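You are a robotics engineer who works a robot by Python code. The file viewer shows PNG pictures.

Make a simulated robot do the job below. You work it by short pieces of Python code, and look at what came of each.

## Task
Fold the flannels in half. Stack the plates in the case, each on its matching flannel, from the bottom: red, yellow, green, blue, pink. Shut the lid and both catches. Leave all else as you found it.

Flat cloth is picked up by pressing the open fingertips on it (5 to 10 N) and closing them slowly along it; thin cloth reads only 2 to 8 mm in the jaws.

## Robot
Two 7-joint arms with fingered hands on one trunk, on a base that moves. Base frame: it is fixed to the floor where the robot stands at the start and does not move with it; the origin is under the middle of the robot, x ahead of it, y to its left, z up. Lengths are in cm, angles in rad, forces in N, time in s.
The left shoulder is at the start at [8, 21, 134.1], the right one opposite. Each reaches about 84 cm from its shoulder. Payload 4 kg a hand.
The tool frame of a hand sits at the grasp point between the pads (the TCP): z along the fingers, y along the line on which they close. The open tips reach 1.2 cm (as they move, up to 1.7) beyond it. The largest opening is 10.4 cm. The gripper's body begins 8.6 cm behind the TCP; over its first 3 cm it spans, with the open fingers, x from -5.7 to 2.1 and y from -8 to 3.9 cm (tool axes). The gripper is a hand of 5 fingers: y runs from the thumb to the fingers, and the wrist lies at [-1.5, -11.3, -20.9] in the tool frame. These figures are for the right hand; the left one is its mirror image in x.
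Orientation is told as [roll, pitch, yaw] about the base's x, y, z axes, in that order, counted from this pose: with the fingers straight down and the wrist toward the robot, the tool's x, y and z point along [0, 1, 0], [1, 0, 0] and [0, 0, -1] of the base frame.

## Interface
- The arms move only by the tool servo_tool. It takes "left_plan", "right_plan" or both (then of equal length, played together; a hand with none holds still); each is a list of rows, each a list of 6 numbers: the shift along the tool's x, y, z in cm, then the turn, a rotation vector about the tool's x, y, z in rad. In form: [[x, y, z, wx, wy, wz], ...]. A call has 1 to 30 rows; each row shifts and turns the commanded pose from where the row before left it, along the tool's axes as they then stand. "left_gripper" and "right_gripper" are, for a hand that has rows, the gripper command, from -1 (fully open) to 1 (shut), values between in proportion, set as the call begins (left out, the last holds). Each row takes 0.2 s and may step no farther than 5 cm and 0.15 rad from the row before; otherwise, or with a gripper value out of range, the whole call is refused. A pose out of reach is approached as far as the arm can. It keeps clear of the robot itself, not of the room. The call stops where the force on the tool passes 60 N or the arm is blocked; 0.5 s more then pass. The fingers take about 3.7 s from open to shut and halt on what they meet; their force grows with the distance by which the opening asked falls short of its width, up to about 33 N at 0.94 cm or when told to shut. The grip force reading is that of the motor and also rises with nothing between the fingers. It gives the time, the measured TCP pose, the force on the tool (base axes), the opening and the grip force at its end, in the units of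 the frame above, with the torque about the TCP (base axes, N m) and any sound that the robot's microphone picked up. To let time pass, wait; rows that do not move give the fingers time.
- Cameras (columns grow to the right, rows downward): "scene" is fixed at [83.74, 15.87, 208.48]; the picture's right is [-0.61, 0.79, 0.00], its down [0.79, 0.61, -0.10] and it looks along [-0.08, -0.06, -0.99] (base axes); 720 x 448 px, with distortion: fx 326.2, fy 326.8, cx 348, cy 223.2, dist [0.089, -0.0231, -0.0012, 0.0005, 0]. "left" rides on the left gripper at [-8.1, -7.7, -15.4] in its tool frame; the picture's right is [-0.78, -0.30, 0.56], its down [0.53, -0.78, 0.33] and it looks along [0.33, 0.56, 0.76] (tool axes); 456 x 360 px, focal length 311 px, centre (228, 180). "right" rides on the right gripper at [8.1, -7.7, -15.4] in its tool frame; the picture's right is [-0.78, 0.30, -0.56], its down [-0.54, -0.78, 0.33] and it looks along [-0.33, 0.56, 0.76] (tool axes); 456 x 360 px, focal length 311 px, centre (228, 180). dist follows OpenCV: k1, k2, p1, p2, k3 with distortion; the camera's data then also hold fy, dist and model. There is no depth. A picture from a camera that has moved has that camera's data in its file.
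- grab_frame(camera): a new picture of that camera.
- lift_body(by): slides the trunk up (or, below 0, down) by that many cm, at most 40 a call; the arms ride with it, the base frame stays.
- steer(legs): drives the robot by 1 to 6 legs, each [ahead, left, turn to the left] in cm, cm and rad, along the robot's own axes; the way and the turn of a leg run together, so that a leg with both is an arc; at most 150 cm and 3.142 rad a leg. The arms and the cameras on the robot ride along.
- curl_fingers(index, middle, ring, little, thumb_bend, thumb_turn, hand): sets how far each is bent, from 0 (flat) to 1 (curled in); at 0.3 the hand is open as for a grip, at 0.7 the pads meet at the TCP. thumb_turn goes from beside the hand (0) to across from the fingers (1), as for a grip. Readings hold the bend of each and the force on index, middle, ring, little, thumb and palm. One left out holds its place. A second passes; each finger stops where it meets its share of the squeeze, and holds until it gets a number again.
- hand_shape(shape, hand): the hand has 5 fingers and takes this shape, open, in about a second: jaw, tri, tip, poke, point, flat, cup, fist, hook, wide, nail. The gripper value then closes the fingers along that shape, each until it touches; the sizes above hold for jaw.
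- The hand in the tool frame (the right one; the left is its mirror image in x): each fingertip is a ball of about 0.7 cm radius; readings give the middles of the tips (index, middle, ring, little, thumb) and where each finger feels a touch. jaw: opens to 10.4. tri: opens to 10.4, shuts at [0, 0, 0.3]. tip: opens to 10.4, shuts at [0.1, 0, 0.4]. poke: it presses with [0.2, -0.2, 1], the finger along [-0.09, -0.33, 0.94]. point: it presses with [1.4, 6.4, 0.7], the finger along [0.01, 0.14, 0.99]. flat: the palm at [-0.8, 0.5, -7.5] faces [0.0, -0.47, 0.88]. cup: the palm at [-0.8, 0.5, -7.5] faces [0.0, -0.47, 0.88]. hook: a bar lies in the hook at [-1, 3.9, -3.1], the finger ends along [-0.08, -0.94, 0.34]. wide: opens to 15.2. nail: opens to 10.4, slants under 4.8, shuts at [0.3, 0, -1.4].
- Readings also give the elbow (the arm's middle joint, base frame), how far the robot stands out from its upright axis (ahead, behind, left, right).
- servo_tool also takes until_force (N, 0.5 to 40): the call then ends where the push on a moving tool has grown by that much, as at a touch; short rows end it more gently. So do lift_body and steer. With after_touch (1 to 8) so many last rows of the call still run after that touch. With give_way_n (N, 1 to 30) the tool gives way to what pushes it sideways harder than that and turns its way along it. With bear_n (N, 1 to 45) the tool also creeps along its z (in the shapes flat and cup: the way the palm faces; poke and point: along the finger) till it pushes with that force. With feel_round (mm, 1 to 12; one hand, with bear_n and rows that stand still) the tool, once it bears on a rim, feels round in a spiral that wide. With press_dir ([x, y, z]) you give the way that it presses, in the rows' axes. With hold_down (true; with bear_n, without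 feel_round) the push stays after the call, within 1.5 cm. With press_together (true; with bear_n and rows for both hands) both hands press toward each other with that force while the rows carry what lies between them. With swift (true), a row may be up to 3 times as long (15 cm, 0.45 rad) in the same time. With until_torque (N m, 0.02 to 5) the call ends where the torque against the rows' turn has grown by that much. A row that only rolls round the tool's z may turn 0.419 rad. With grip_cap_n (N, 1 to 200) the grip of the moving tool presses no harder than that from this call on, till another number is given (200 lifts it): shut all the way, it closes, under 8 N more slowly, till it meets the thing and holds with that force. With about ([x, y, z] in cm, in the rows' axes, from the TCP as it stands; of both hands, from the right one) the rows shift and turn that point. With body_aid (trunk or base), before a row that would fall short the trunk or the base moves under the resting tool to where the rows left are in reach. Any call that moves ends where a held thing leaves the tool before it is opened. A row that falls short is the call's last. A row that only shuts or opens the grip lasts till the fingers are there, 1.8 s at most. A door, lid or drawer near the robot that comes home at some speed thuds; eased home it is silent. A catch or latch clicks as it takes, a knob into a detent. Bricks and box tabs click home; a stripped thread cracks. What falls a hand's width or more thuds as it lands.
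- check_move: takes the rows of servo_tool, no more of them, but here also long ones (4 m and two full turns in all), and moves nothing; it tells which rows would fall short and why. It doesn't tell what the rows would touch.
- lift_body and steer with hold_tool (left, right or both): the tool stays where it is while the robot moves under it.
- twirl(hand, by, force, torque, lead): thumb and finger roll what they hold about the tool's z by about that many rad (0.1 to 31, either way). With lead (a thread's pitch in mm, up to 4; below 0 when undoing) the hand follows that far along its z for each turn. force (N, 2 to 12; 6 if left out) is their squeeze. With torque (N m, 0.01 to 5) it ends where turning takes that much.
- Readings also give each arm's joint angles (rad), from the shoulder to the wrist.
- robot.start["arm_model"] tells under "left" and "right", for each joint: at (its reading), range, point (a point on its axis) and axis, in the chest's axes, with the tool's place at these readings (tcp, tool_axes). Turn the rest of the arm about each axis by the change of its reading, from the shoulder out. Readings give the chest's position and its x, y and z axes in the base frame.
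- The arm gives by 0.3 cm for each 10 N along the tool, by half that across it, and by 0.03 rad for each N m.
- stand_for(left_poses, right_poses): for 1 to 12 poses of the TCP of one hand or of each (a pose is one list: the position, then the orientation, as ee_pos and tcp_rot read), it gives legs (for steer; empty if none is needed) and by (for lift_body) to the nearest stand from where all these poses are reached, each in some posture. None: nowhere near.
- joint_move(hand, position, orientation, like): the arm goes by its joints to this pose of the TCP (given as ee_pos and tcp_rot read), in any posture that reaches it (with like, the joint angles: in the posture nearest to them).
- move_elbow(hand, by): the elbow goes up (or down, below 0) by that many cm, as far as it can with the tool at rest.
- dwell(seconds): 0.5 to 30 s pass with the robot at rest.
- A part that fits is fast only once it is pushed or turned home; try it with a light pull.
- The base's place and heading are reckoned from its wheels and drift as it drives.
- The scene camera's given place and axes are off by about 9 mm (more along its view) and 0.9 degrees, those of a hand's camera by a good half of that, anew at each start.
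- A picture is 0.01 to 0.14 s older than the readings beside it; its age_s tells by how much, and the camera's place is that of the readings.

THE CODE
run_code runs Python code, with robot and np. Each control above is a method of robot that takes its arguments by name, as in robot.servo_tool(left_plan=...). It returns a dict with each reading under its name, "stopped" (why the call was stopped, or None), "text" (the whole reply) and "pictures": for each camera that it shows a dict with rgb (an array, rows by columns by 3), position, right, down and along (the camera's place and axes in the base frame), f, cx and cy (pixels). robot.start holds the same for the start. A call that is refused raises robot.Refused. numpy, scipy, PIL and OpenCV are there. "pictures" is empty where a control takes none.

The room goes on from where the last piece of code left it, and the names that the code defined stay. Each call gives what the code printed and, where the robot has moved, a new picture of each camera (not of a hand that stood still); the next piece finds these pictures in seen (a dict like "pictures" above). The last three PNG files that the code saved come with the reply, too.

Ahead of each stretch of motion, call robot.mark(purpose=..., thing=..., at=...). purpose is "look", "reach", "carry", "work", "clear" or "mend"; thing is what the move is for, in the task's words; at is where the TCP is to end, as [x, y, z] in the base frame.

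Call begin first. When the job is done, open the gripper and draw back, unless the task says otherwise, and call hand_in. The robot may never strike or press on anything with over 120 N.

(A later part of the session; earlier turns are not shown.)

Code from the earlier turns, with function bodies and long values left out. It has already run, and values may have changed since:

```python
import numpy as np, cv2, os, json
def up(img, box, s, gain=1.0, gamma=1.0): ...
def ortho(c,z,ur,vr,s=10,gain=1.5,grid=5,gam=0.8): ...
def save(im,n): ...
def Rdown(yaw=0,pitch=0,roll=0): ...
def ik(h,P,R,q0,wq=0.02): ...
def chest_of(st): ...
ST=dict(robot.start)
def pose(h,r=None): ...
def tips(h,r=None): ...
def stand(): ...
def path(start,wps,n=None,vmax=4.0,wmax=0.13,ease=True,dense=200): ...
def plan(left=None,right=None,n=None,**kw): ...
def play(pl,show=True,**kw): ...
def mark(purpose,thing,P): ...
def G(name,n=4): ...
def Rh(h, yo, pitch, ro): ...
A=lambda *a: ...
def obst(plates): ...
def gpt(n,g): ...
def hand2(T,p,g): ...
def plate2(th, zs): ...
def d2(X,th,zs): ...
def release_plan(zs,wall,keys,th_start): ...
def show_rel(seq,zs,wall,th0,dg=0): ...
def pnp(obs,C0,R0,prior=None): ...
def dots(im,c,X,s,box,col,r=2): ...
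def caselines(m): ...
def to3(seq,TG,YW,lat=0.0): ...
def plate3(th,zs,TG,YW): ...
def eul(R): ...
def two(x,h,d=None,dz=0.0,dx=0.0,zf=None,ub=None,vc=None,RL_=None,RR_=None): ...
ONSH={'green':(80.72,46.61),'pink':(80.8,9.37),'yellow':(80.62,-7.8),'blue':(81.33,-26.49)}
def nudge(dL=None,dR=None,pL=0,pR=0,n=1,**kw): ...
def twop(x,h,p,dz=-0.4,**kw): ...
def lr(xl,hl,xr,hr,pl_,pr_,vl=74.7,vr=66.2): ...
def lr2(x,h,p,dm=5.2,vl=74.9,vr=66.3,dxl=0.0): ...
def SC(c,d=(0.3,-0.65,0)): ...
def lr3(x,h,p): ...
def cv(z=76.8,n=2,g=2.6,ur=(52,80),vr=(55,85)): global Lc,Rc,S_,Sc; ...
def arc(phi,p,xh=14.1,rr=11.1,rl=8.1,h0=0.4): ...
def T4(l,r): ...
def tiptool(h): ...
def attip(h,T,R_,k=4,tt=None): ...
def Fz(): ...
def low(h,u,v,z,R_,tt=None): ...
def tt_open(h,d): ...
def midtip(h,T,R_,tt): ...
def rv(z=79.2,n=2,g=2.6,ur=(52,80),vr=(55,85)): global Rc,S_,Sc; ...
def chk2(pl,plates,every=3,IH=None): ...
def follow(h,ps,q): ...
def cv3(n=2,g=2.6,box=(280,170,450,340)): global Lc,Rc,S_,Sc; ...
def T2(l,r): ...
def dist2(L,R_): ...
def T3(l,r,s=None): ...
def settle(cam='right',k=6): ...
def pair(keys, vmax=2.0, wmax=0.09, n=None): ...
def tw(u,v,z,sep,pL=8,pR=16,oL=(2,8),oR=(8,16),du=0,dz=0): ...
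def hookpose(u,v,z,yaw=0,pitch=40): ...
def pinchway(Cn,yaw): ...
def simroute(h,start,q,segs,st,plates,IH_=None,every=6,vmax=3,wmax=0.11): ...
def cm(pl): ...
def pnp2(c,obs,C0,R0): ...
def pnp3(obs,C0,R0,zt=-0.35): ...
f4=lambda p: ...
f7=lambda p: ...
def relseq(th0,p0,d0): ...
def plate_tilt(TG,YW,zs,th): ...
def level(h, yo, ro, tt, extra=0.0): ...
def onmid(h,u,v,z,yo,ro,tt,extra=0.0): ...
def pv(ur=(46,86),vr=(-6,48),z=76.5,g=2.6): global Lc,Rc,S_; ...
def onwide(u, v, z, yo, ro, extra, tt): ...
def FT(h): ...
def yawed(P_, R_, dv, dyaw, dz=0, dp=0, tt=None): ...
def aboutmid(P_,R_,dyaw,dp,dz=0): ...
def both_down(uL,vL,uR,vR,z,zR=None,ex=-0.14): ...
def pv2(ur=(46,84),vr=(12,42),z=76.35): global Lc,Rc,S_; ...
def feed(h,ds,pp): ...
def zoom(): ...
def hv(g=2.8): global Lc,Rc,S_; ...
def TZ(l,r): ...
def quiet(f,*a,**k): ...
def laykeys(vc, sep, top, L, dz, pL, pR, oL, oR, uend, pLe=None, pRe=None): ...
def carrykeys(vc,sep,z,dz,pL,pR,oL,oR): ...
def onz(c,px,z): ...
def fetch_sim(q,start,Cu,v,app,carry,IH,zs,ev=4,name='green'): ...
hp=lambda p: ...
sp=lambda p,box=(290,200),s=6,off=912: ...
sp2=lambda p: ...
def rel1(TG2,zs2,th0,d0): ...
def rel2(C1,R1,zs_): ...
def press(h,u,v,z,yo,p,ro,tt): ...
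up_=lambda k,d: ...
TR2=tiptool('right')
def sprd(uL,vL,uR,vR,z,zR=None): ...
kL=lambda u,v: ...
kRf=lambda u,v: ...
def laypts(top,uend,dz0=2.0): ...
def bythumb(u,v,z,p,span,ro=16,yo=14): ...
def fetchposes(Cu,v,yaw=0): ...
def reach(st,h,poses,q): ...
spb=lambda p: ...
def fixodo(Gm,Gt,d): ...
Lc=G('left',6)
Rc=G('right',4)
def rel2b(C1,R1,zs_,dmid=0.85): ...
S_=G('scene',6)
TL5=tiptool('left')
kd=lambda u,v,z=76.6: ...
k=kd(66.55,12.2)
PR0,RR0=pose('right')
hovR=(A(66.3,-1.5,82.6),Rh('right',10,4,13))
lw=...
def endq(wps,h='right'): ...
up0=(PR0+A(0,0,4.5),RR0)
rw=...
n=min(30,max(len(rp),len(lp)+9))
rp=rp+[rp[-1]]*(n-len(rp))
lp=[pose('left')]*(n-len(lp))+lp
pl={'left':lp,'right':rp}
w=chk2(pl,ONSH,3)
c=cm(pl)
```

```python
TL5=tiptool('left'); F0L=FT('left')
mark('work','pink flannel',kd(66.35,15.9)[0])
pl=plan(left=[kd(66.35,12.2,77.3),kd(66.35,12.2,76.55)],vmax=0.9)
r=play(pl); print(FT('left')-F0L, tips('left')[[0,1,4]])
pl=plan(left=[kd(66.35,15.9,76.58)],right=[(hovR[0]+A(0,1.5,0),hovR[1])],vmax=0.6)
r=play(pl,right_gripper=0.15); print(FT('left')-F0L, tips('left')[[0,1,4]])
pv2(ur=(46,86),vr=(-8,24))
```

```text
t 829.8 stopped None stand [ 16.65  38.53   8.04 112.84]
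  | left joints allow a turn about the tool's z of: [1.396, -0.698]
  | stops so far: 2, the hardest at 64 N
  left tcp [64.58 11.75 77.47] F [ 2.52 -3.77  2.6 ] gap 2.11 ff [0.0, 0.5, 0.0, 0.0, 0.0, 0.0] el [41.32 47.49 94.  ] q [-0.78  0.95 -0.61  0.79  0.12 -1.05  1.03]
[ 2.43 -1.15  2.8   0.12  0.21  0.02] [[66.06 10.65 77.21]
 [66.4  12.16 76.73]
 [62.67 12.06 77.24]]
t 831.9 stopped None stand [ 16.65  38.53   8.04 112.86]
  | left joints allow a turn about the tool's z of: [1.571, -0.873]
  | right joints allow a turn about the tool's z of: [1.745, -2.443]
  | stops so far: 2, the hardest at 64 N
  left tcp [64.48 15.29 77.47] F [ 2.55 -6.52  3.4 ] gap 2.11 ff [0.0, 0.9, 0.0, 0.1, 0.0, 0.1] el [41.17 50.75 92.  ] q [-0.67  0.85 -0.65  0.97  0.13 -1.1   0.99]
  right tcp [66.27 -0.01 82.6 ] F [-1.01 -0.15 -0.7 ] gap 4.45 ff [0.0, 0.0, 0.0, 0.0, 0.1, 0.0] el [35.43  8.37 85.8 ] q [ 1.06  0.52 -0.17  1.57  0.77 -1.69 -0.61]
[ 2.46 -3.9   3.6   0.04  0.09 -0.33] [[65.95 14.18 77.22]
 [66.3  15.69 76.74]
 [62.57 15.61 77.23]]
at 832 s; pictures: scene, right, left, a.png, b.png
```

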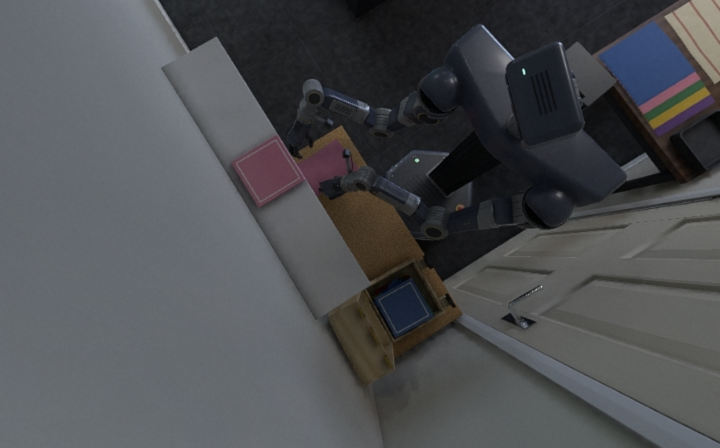

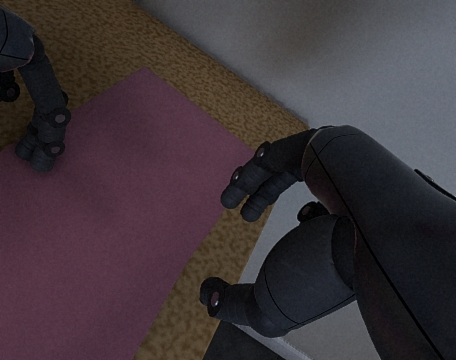

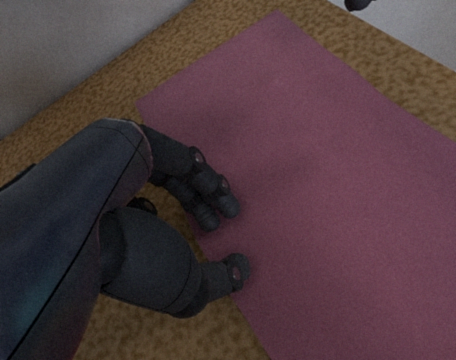

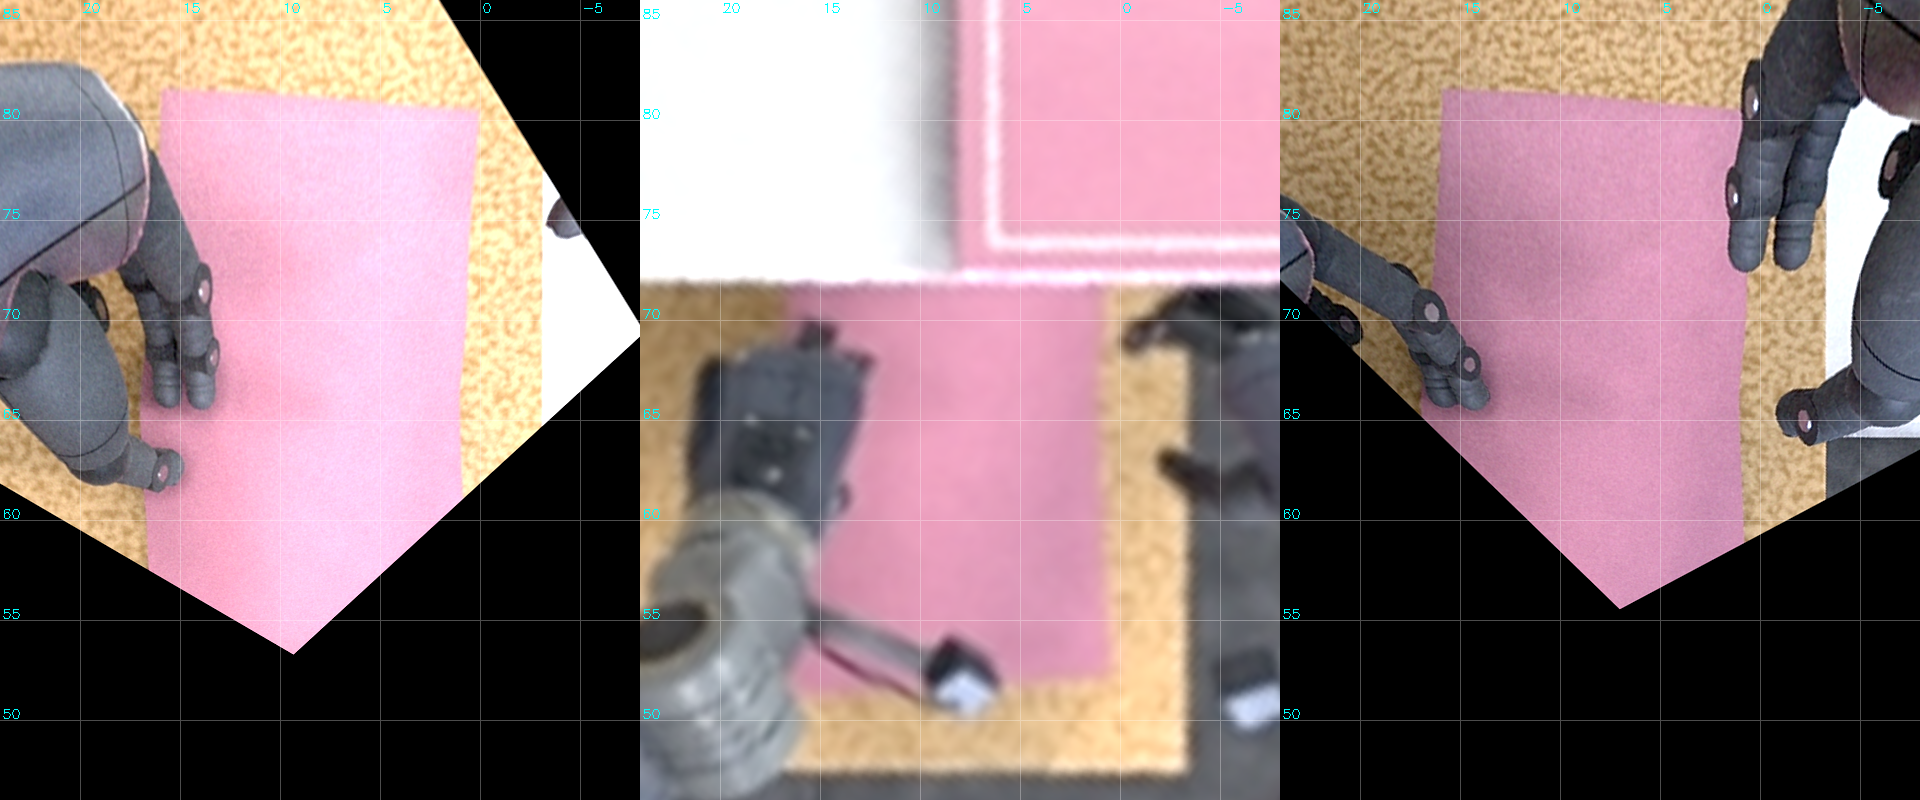

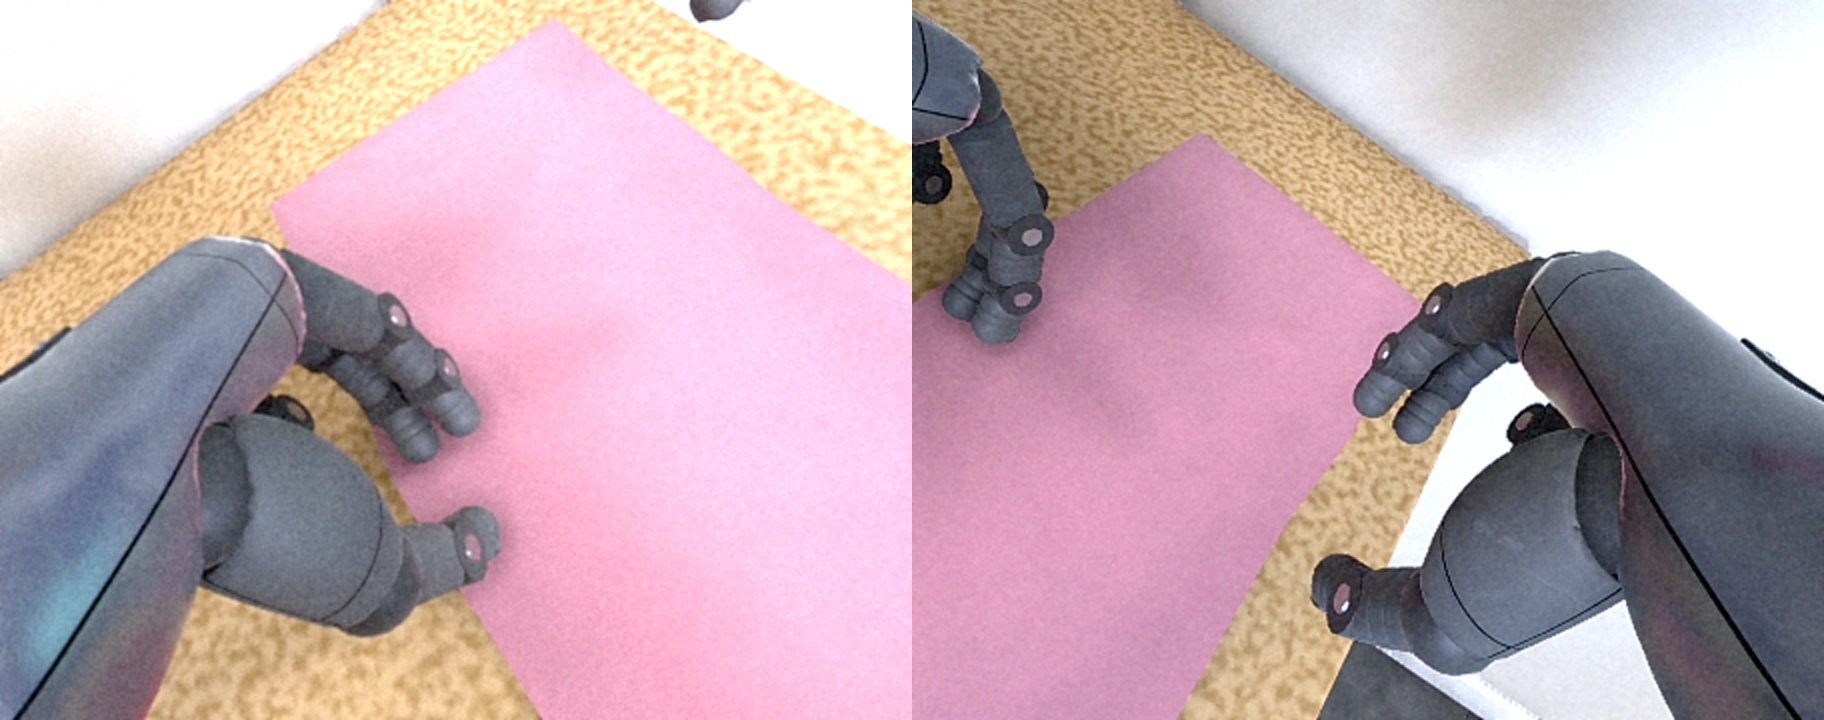

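```python
pl=plan(left=[kd(66.35,18.4,76.58)],right=[(hovR[0]+A(0,3.5,-0.5),hovR[1])],vmax=0.6)
r=play(pl); print(FT('left')-F0L, tips('left')[[0,1,4]])
def pv3(ur=(46,86),vr=(-8,24),z=76.35,g=1.9):
    global Rc,Lc,S_
    Rc=G('right',4);Lc=G('left',4);S_=G('scene',4)
    save(np.hstack([ortho(c,z,ur,vr,20,g) for c in (Lc,S_,Rc)]),'a.png')
    save(np.hstack([up(Lc['rgb'],(0,0,456,360),2,g,1.0),up(Rc['rgb'],(0,0,456,360),2,g+0.2,1.0)]),'b.png')
pv3(vr=(-6,26))
```

```text
t 833.9 stopped None stand [ 16.65  38.53   8.04 112.86]
  | left joints allow a turn about the tool's z of: [1.745, -1.047]
  | right joints allow a turn about the tool's z of: [1.745, -2.618]
  | stops so far: 2, the hardest at 64 N
  left tcp [64.58 17.94 77.39] F [ 1.86 -6.98  6.5 ] gap 2.15 ff [0.0, 1.3, 0.0, 0.1, 0.0, 0.0] el [40.6  52.56 90.7 ] q [-0.6   0.79 -0.65  1.07  0.12 -1.14  0.96]
  right tcp [66.33  1.98 82.11] F [0.24 0.51 0.4 ] gap 4.45 ff [0.1, 0.0, 0.0, 0.0, 0.1, 0.1] el [34.98  9.58 85.2 ] q [ 1.03  0.47 -0.18  1.62  0.76 -1.67 -0.58]
[ 1.77 -4.36  6.7   0.26  0.18 -0.05] [[66.07 16.85 77.14]
 [66.41 18.43 76.79]
 [62.67 18.25 77.15]]
at 834 s; pictures: scene, right, left, a.png, b.png
```

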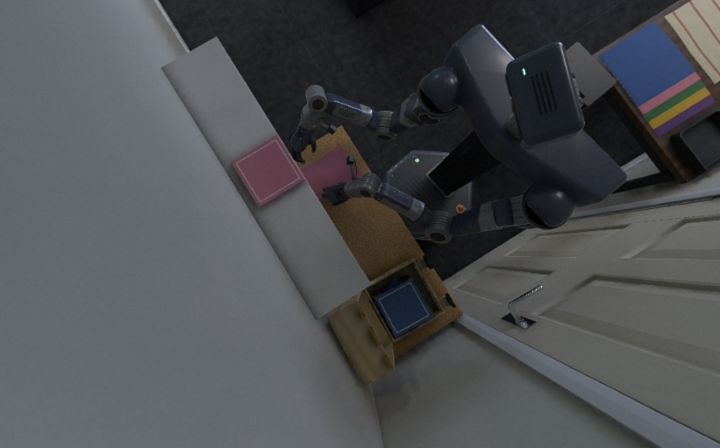

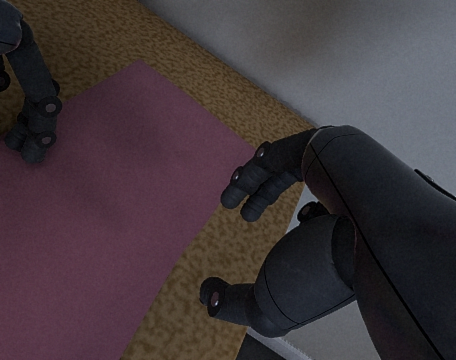

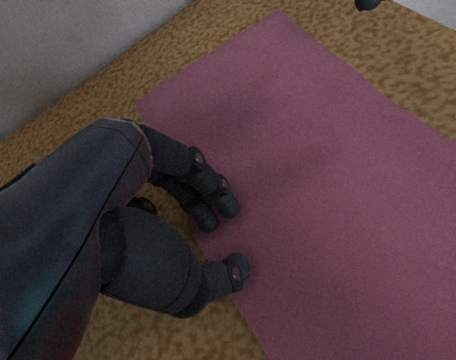

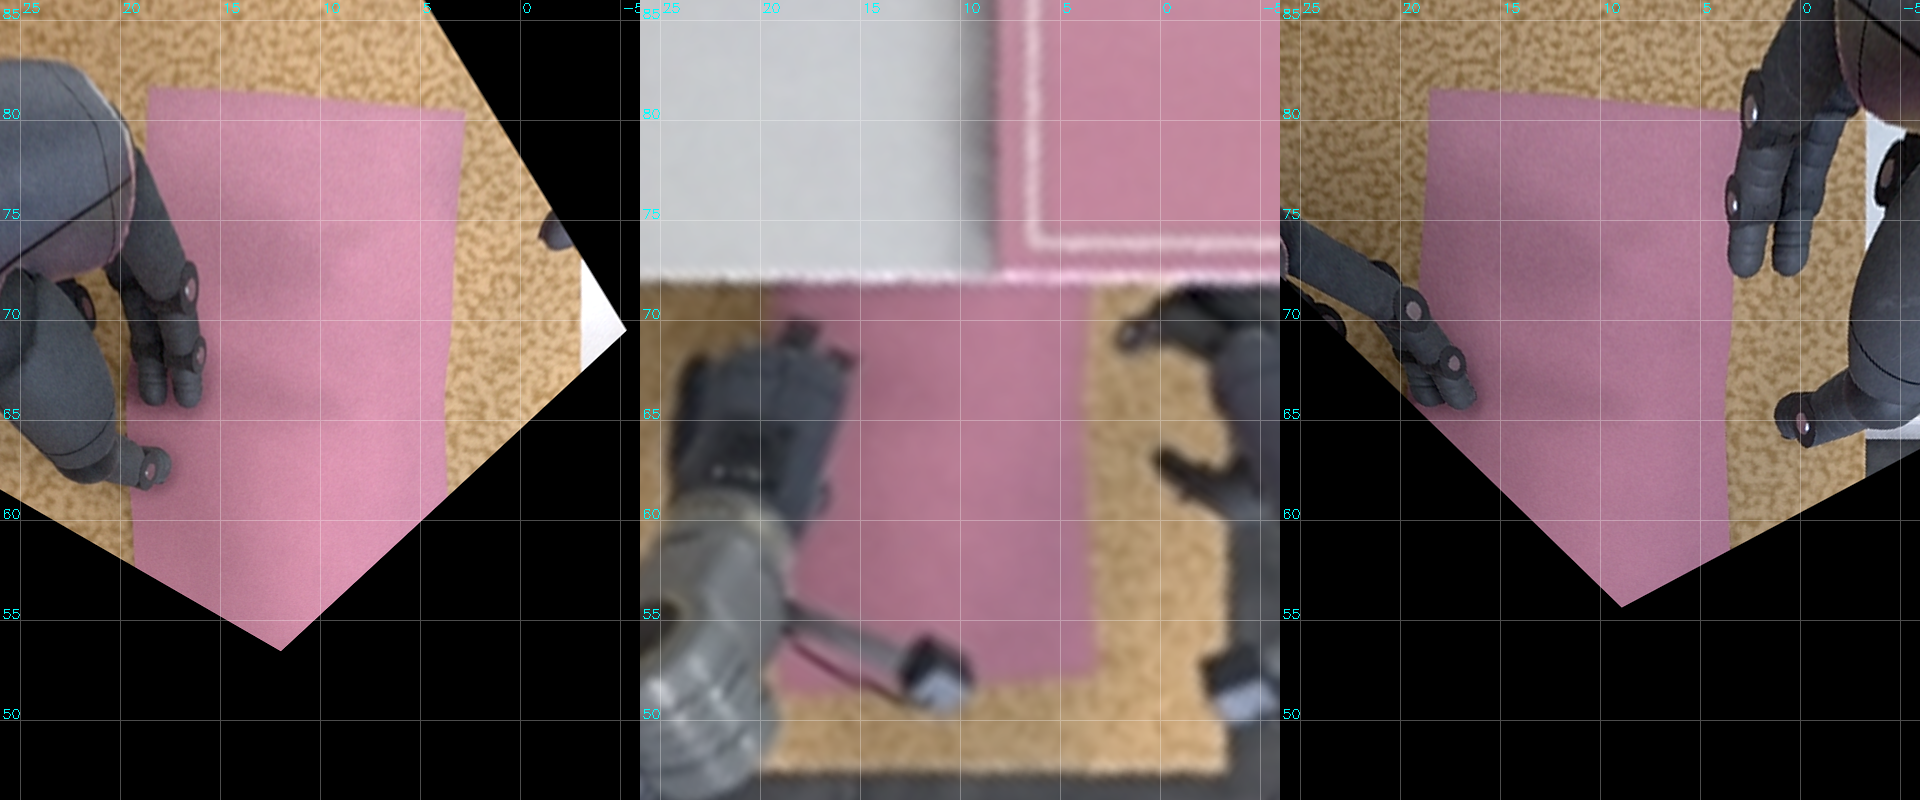

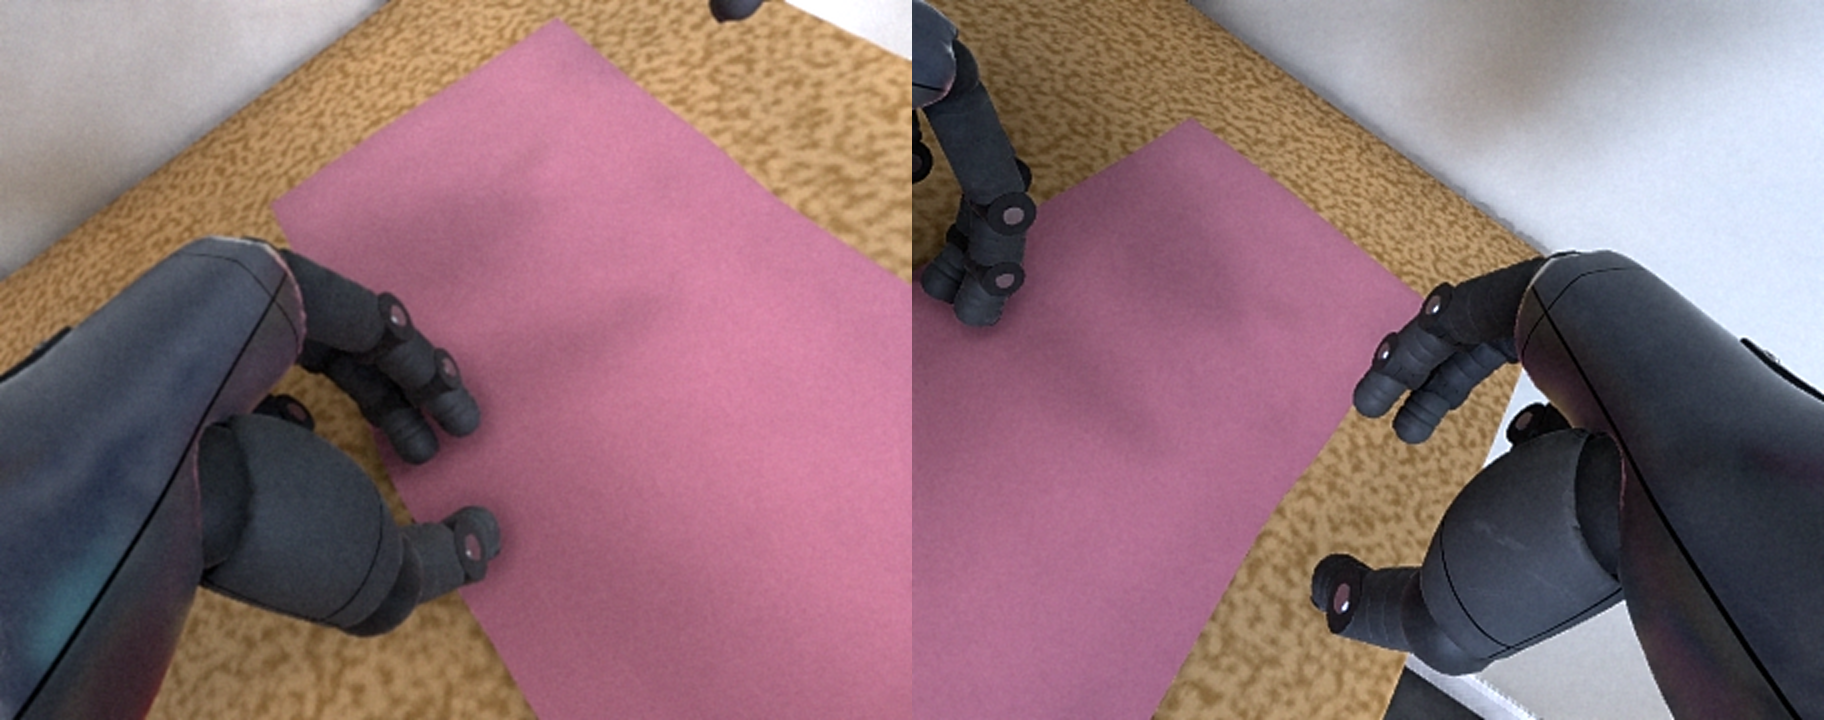

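```python
TR7=TR2.copy(); print(TR7)
tg=onmid('right',66.25,5.8,76.68,7,13,TR7,-0.12)
print(np.round(tg[0]+TR7@tg[1].T,2)[[0,1,4]],dist2(pose('left'),tg))
F0R=FT('right')
pl=plan(right=[up_(tg,(0,-0.6,2.6)),up_(tg,(0,0,0.6)),tg],vmax=1.1)
print(cm(pl)[0])
mark('reach','pink flannel',tg[0])
r=play(pl,right_gripper=0.62); print(FT('right')-F0R,tips('right')[[0,1,4]])
Rc=G('right',3);Lc=G('left',3)
save(np.hstack([up(Lc['rgb'],(290,10,450,170),6,1.9,1),up(Rc['rgb'],(140,160,300,320),6,2.2,1)]),'a.png')
```

```text
[[ 0.81  1.62  0.38]
 [-0.86  1.65  0.4 ]
 [-2.48 -0.72 -5.39]
 [-3.65 -0.8  -6.15]
 [ 0.04 -1.72  0.3 ]]
[[67.79  6.79 77.07]
 [68.04  5.18 76.68]
 [64.58  5.62 76.8 ]] (np.float64(2.673145904416714), np.float64(32.06294954005705))
every row is in reach
t 836.0 stopped None stand [ 16.65  38.53   8.04 112.86]
  | right joints allow a turn about the tool's z of: [1.92, -2.793]
  | stops so far: 2, the hardest at 64 N
  right tcp [66.25  5.71 77.37] F [-0.18  0.79  4.3 ] gap 2.05 ff [0.0, 0.1, 0.0, 0.0, 0.1, 0.1] el [32.25 13.47 83.6 ] q [ 0.97  0.3  -0.21  1.67  0.67 -1.51 -0.55]
[-0.42  0.28  3.9   0.12  0.04  0.  ] [[67.82  6.73 77.23]
 [68.04  5.16 76.81]
 [64.49  5.52 76.95]]
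at 836 s; pictures: scene, right, a.png
```

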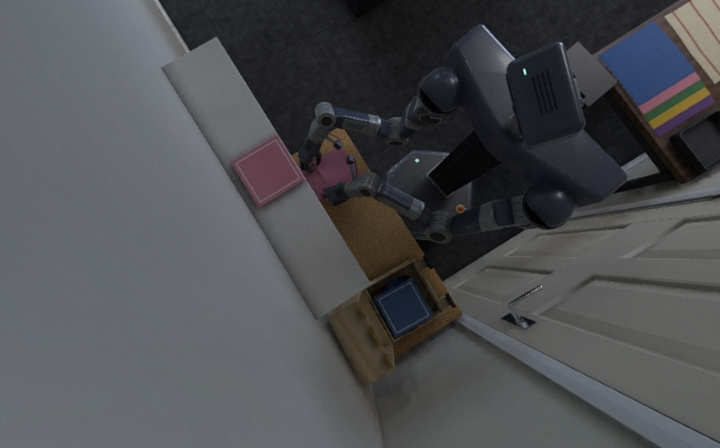

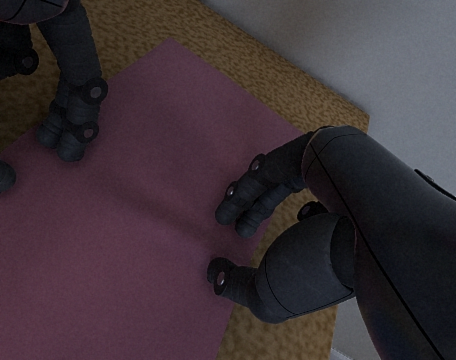

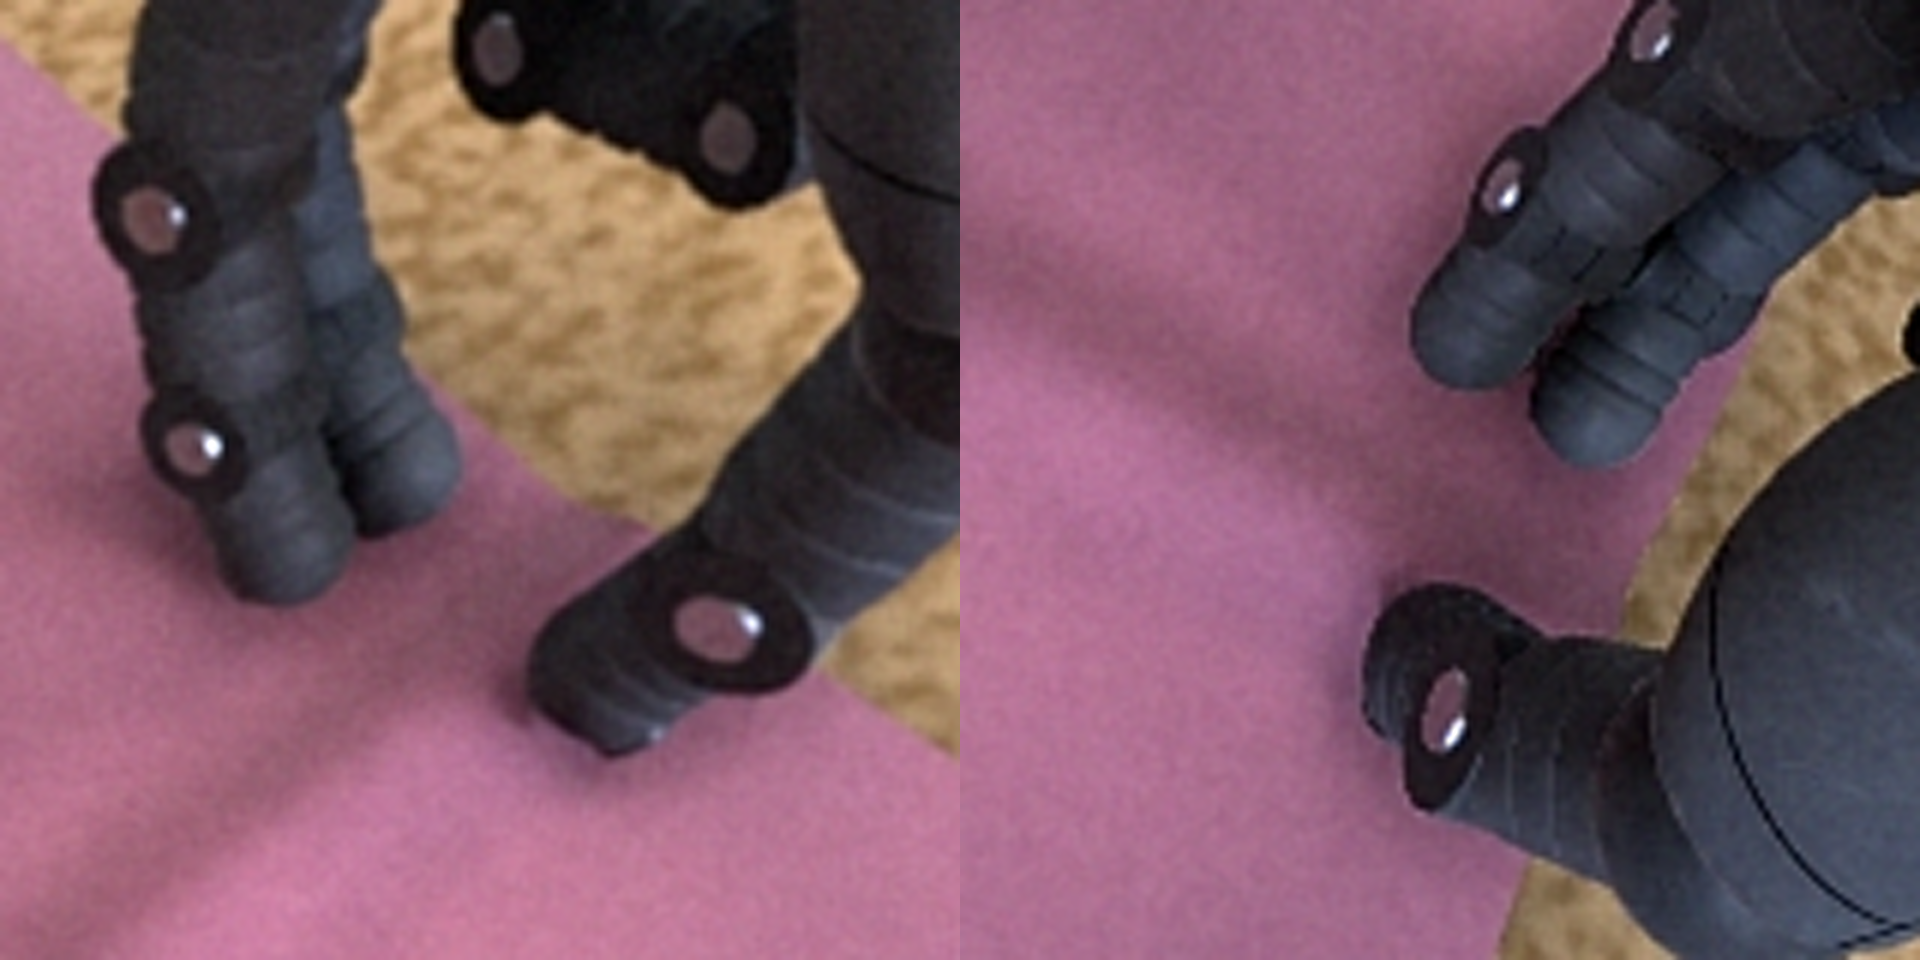

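```python
mark('work','pink flannel',tg[0])
r=play({'right':[(tg[0]+A(0,0,-d),tg[1]) for d in (0.03,0.06,0.08)]},right_gripper=0.8); print(FT('right')-F0R,tips('right')[[0,1,4]])
pv3(vr=(-4,26))
save(np.hstack([up(Lc['rgb'],(290,10,450,170),6,1.9,1),up(Rc['rgb'],(140,160,300,320),6,2.2,1)]),'c.png')
```

```text
t 837.1 stopped None stand [ 16.65  38.53   8.04 112.86]
  | right joints allow a turn about the tool's z of: [1.92, -2.793]
  | stops so far: 2, the hardest at 64 N
  right tcp [66.41  5.75 77.15] F [ 2.48 -0.39  6.2 ] gap 0.99 ff [0.0, 0.0, 0.1, 0.0, 0.0, 0.1] el [32.28 13.38 83.7 ] q [ 0.97  0.3  -0.21  1.65  0.67 -1.51 -0.56]
[ 2.23 -0.9   5.8  -0.15  0.32 -0.13] [[66.97  6.74 77.17]
 [67.3   5.08 76.87]
 [66.23  5.74 77.28]]
at 837 s; pictures: scene, right, a.png, b.png, c.png
```

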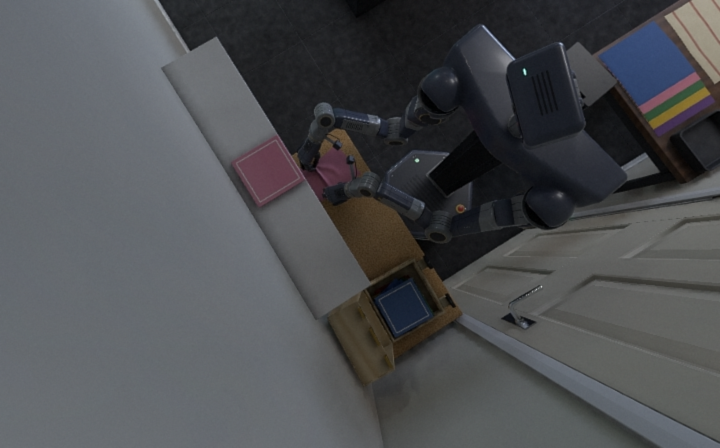

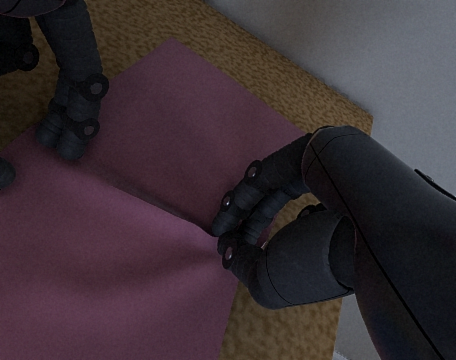

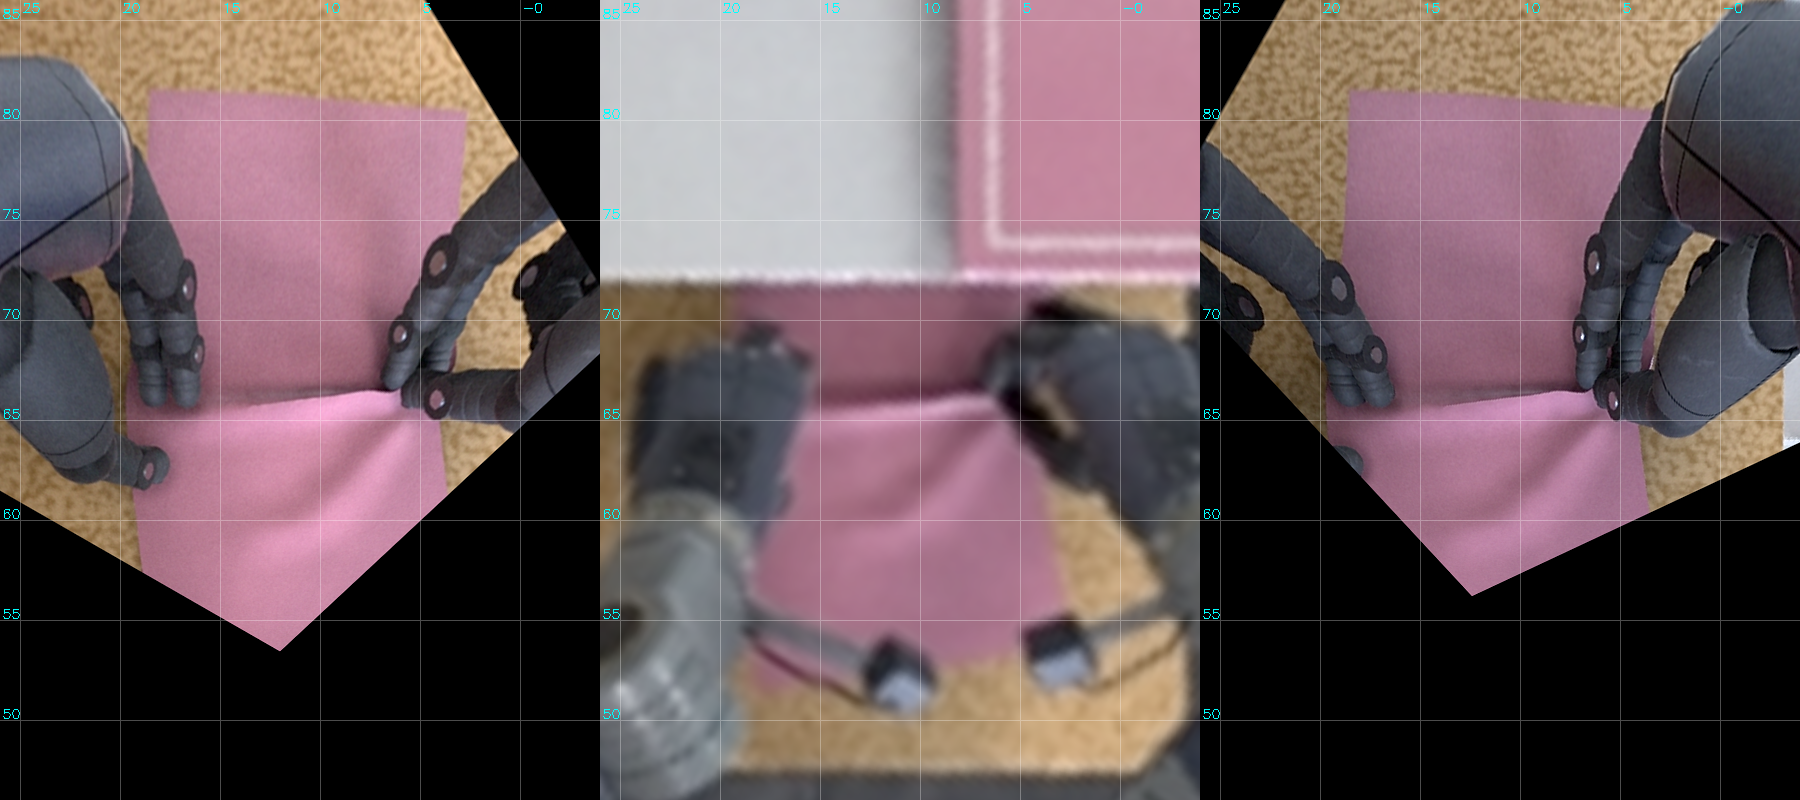

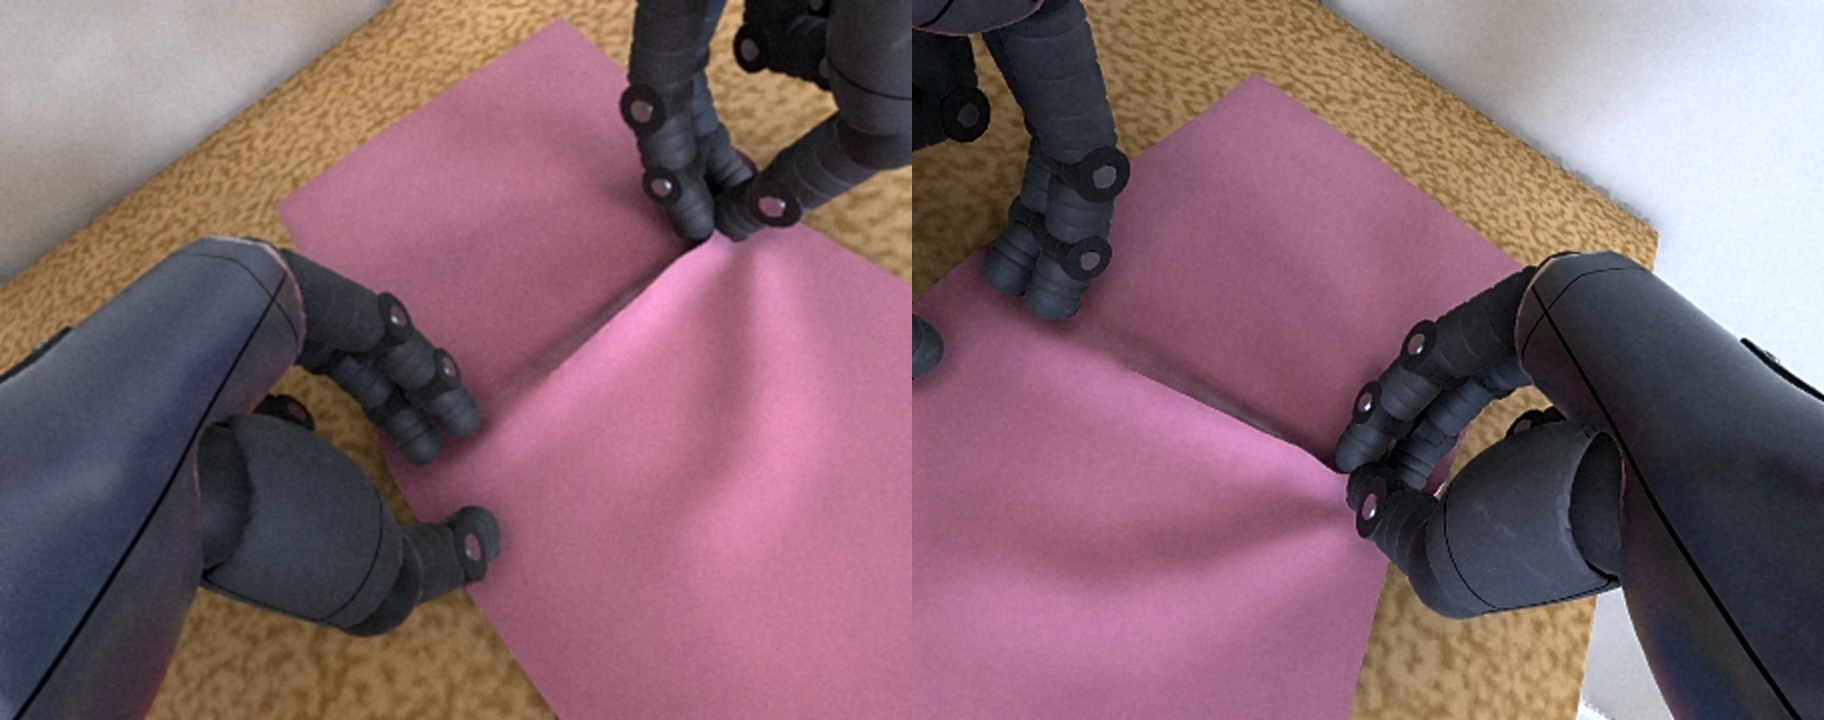

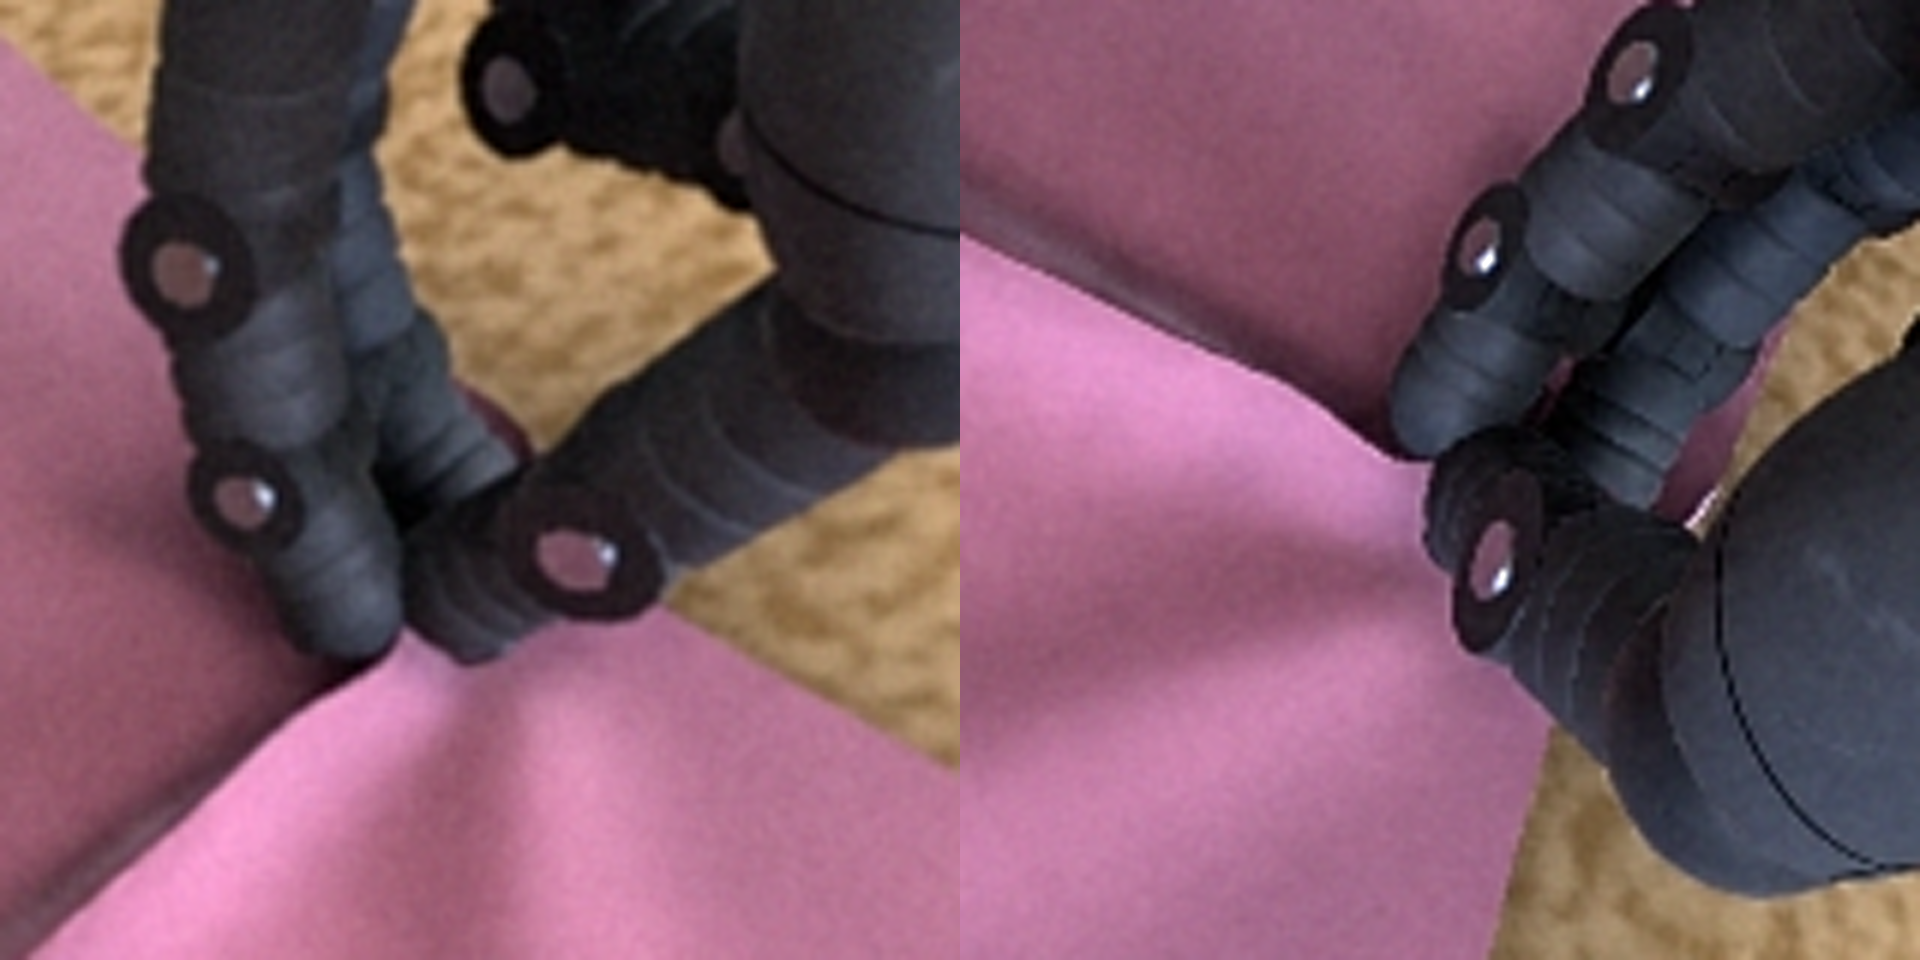

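```python
PR0,RR0=pose('right')
r=play({'right':[(PR0+A(0,0,d),RR0) for d in (0.4,1.1,1.8)]},show=False)
pl=plan(left=[kd(66.35,20.2,76.6)],right=[(A(66.1,6.8,80.4),RR0)],vmax=0.45)
r=play(pl,right_gripper=0.12); print(FT('left')-F0L)
pv3(vr=(-2,28))
save(np.hstack([up(Lc['rgb'],(290,10,450,170),6,1.9,1),up(Rc['rgb'],(140,160,300,320),6,2.2,1)]),'c.png')
```

```text
t 840.5 stopped None stand [ 16.65  38.53   8.04 112.86]
  | left joints allow a turn about the tool's z of: [1.745, -1.222]
  | right joints allow a turn about the tool's z of: [1.571, -2.967]
  | stops so far: 2, the hardest at 64 N
  left tcp [64.67 19.61 77.49] F [-0.49 -6.34  2.3 ] gap 2.09 ff [0.0, 1.4, 0.1, 0.0, 0.0, 0.1] el [40.24 53.82 90.  ] q [-0.56  0.76 -0.64  1.14  0.13 -1.15  0.92]
  right tcp [66.12  6.72 80.43] F [-0.99  0.39 -0.1 ] gap 4.58 ff [0.0, 0.0, 0.0, 0.1, 0.0, 0.0] el [33.03 12.8  83.9 ] q [ 0.95  0.34 -0.21  1.74  0.67 -1.6  -0.47]
[-0.58 -3.71  2.5  -0.24 -0.39 -0.07]
at 840 s; pictures: scene, right, left, a.png, b.png, c.png
```

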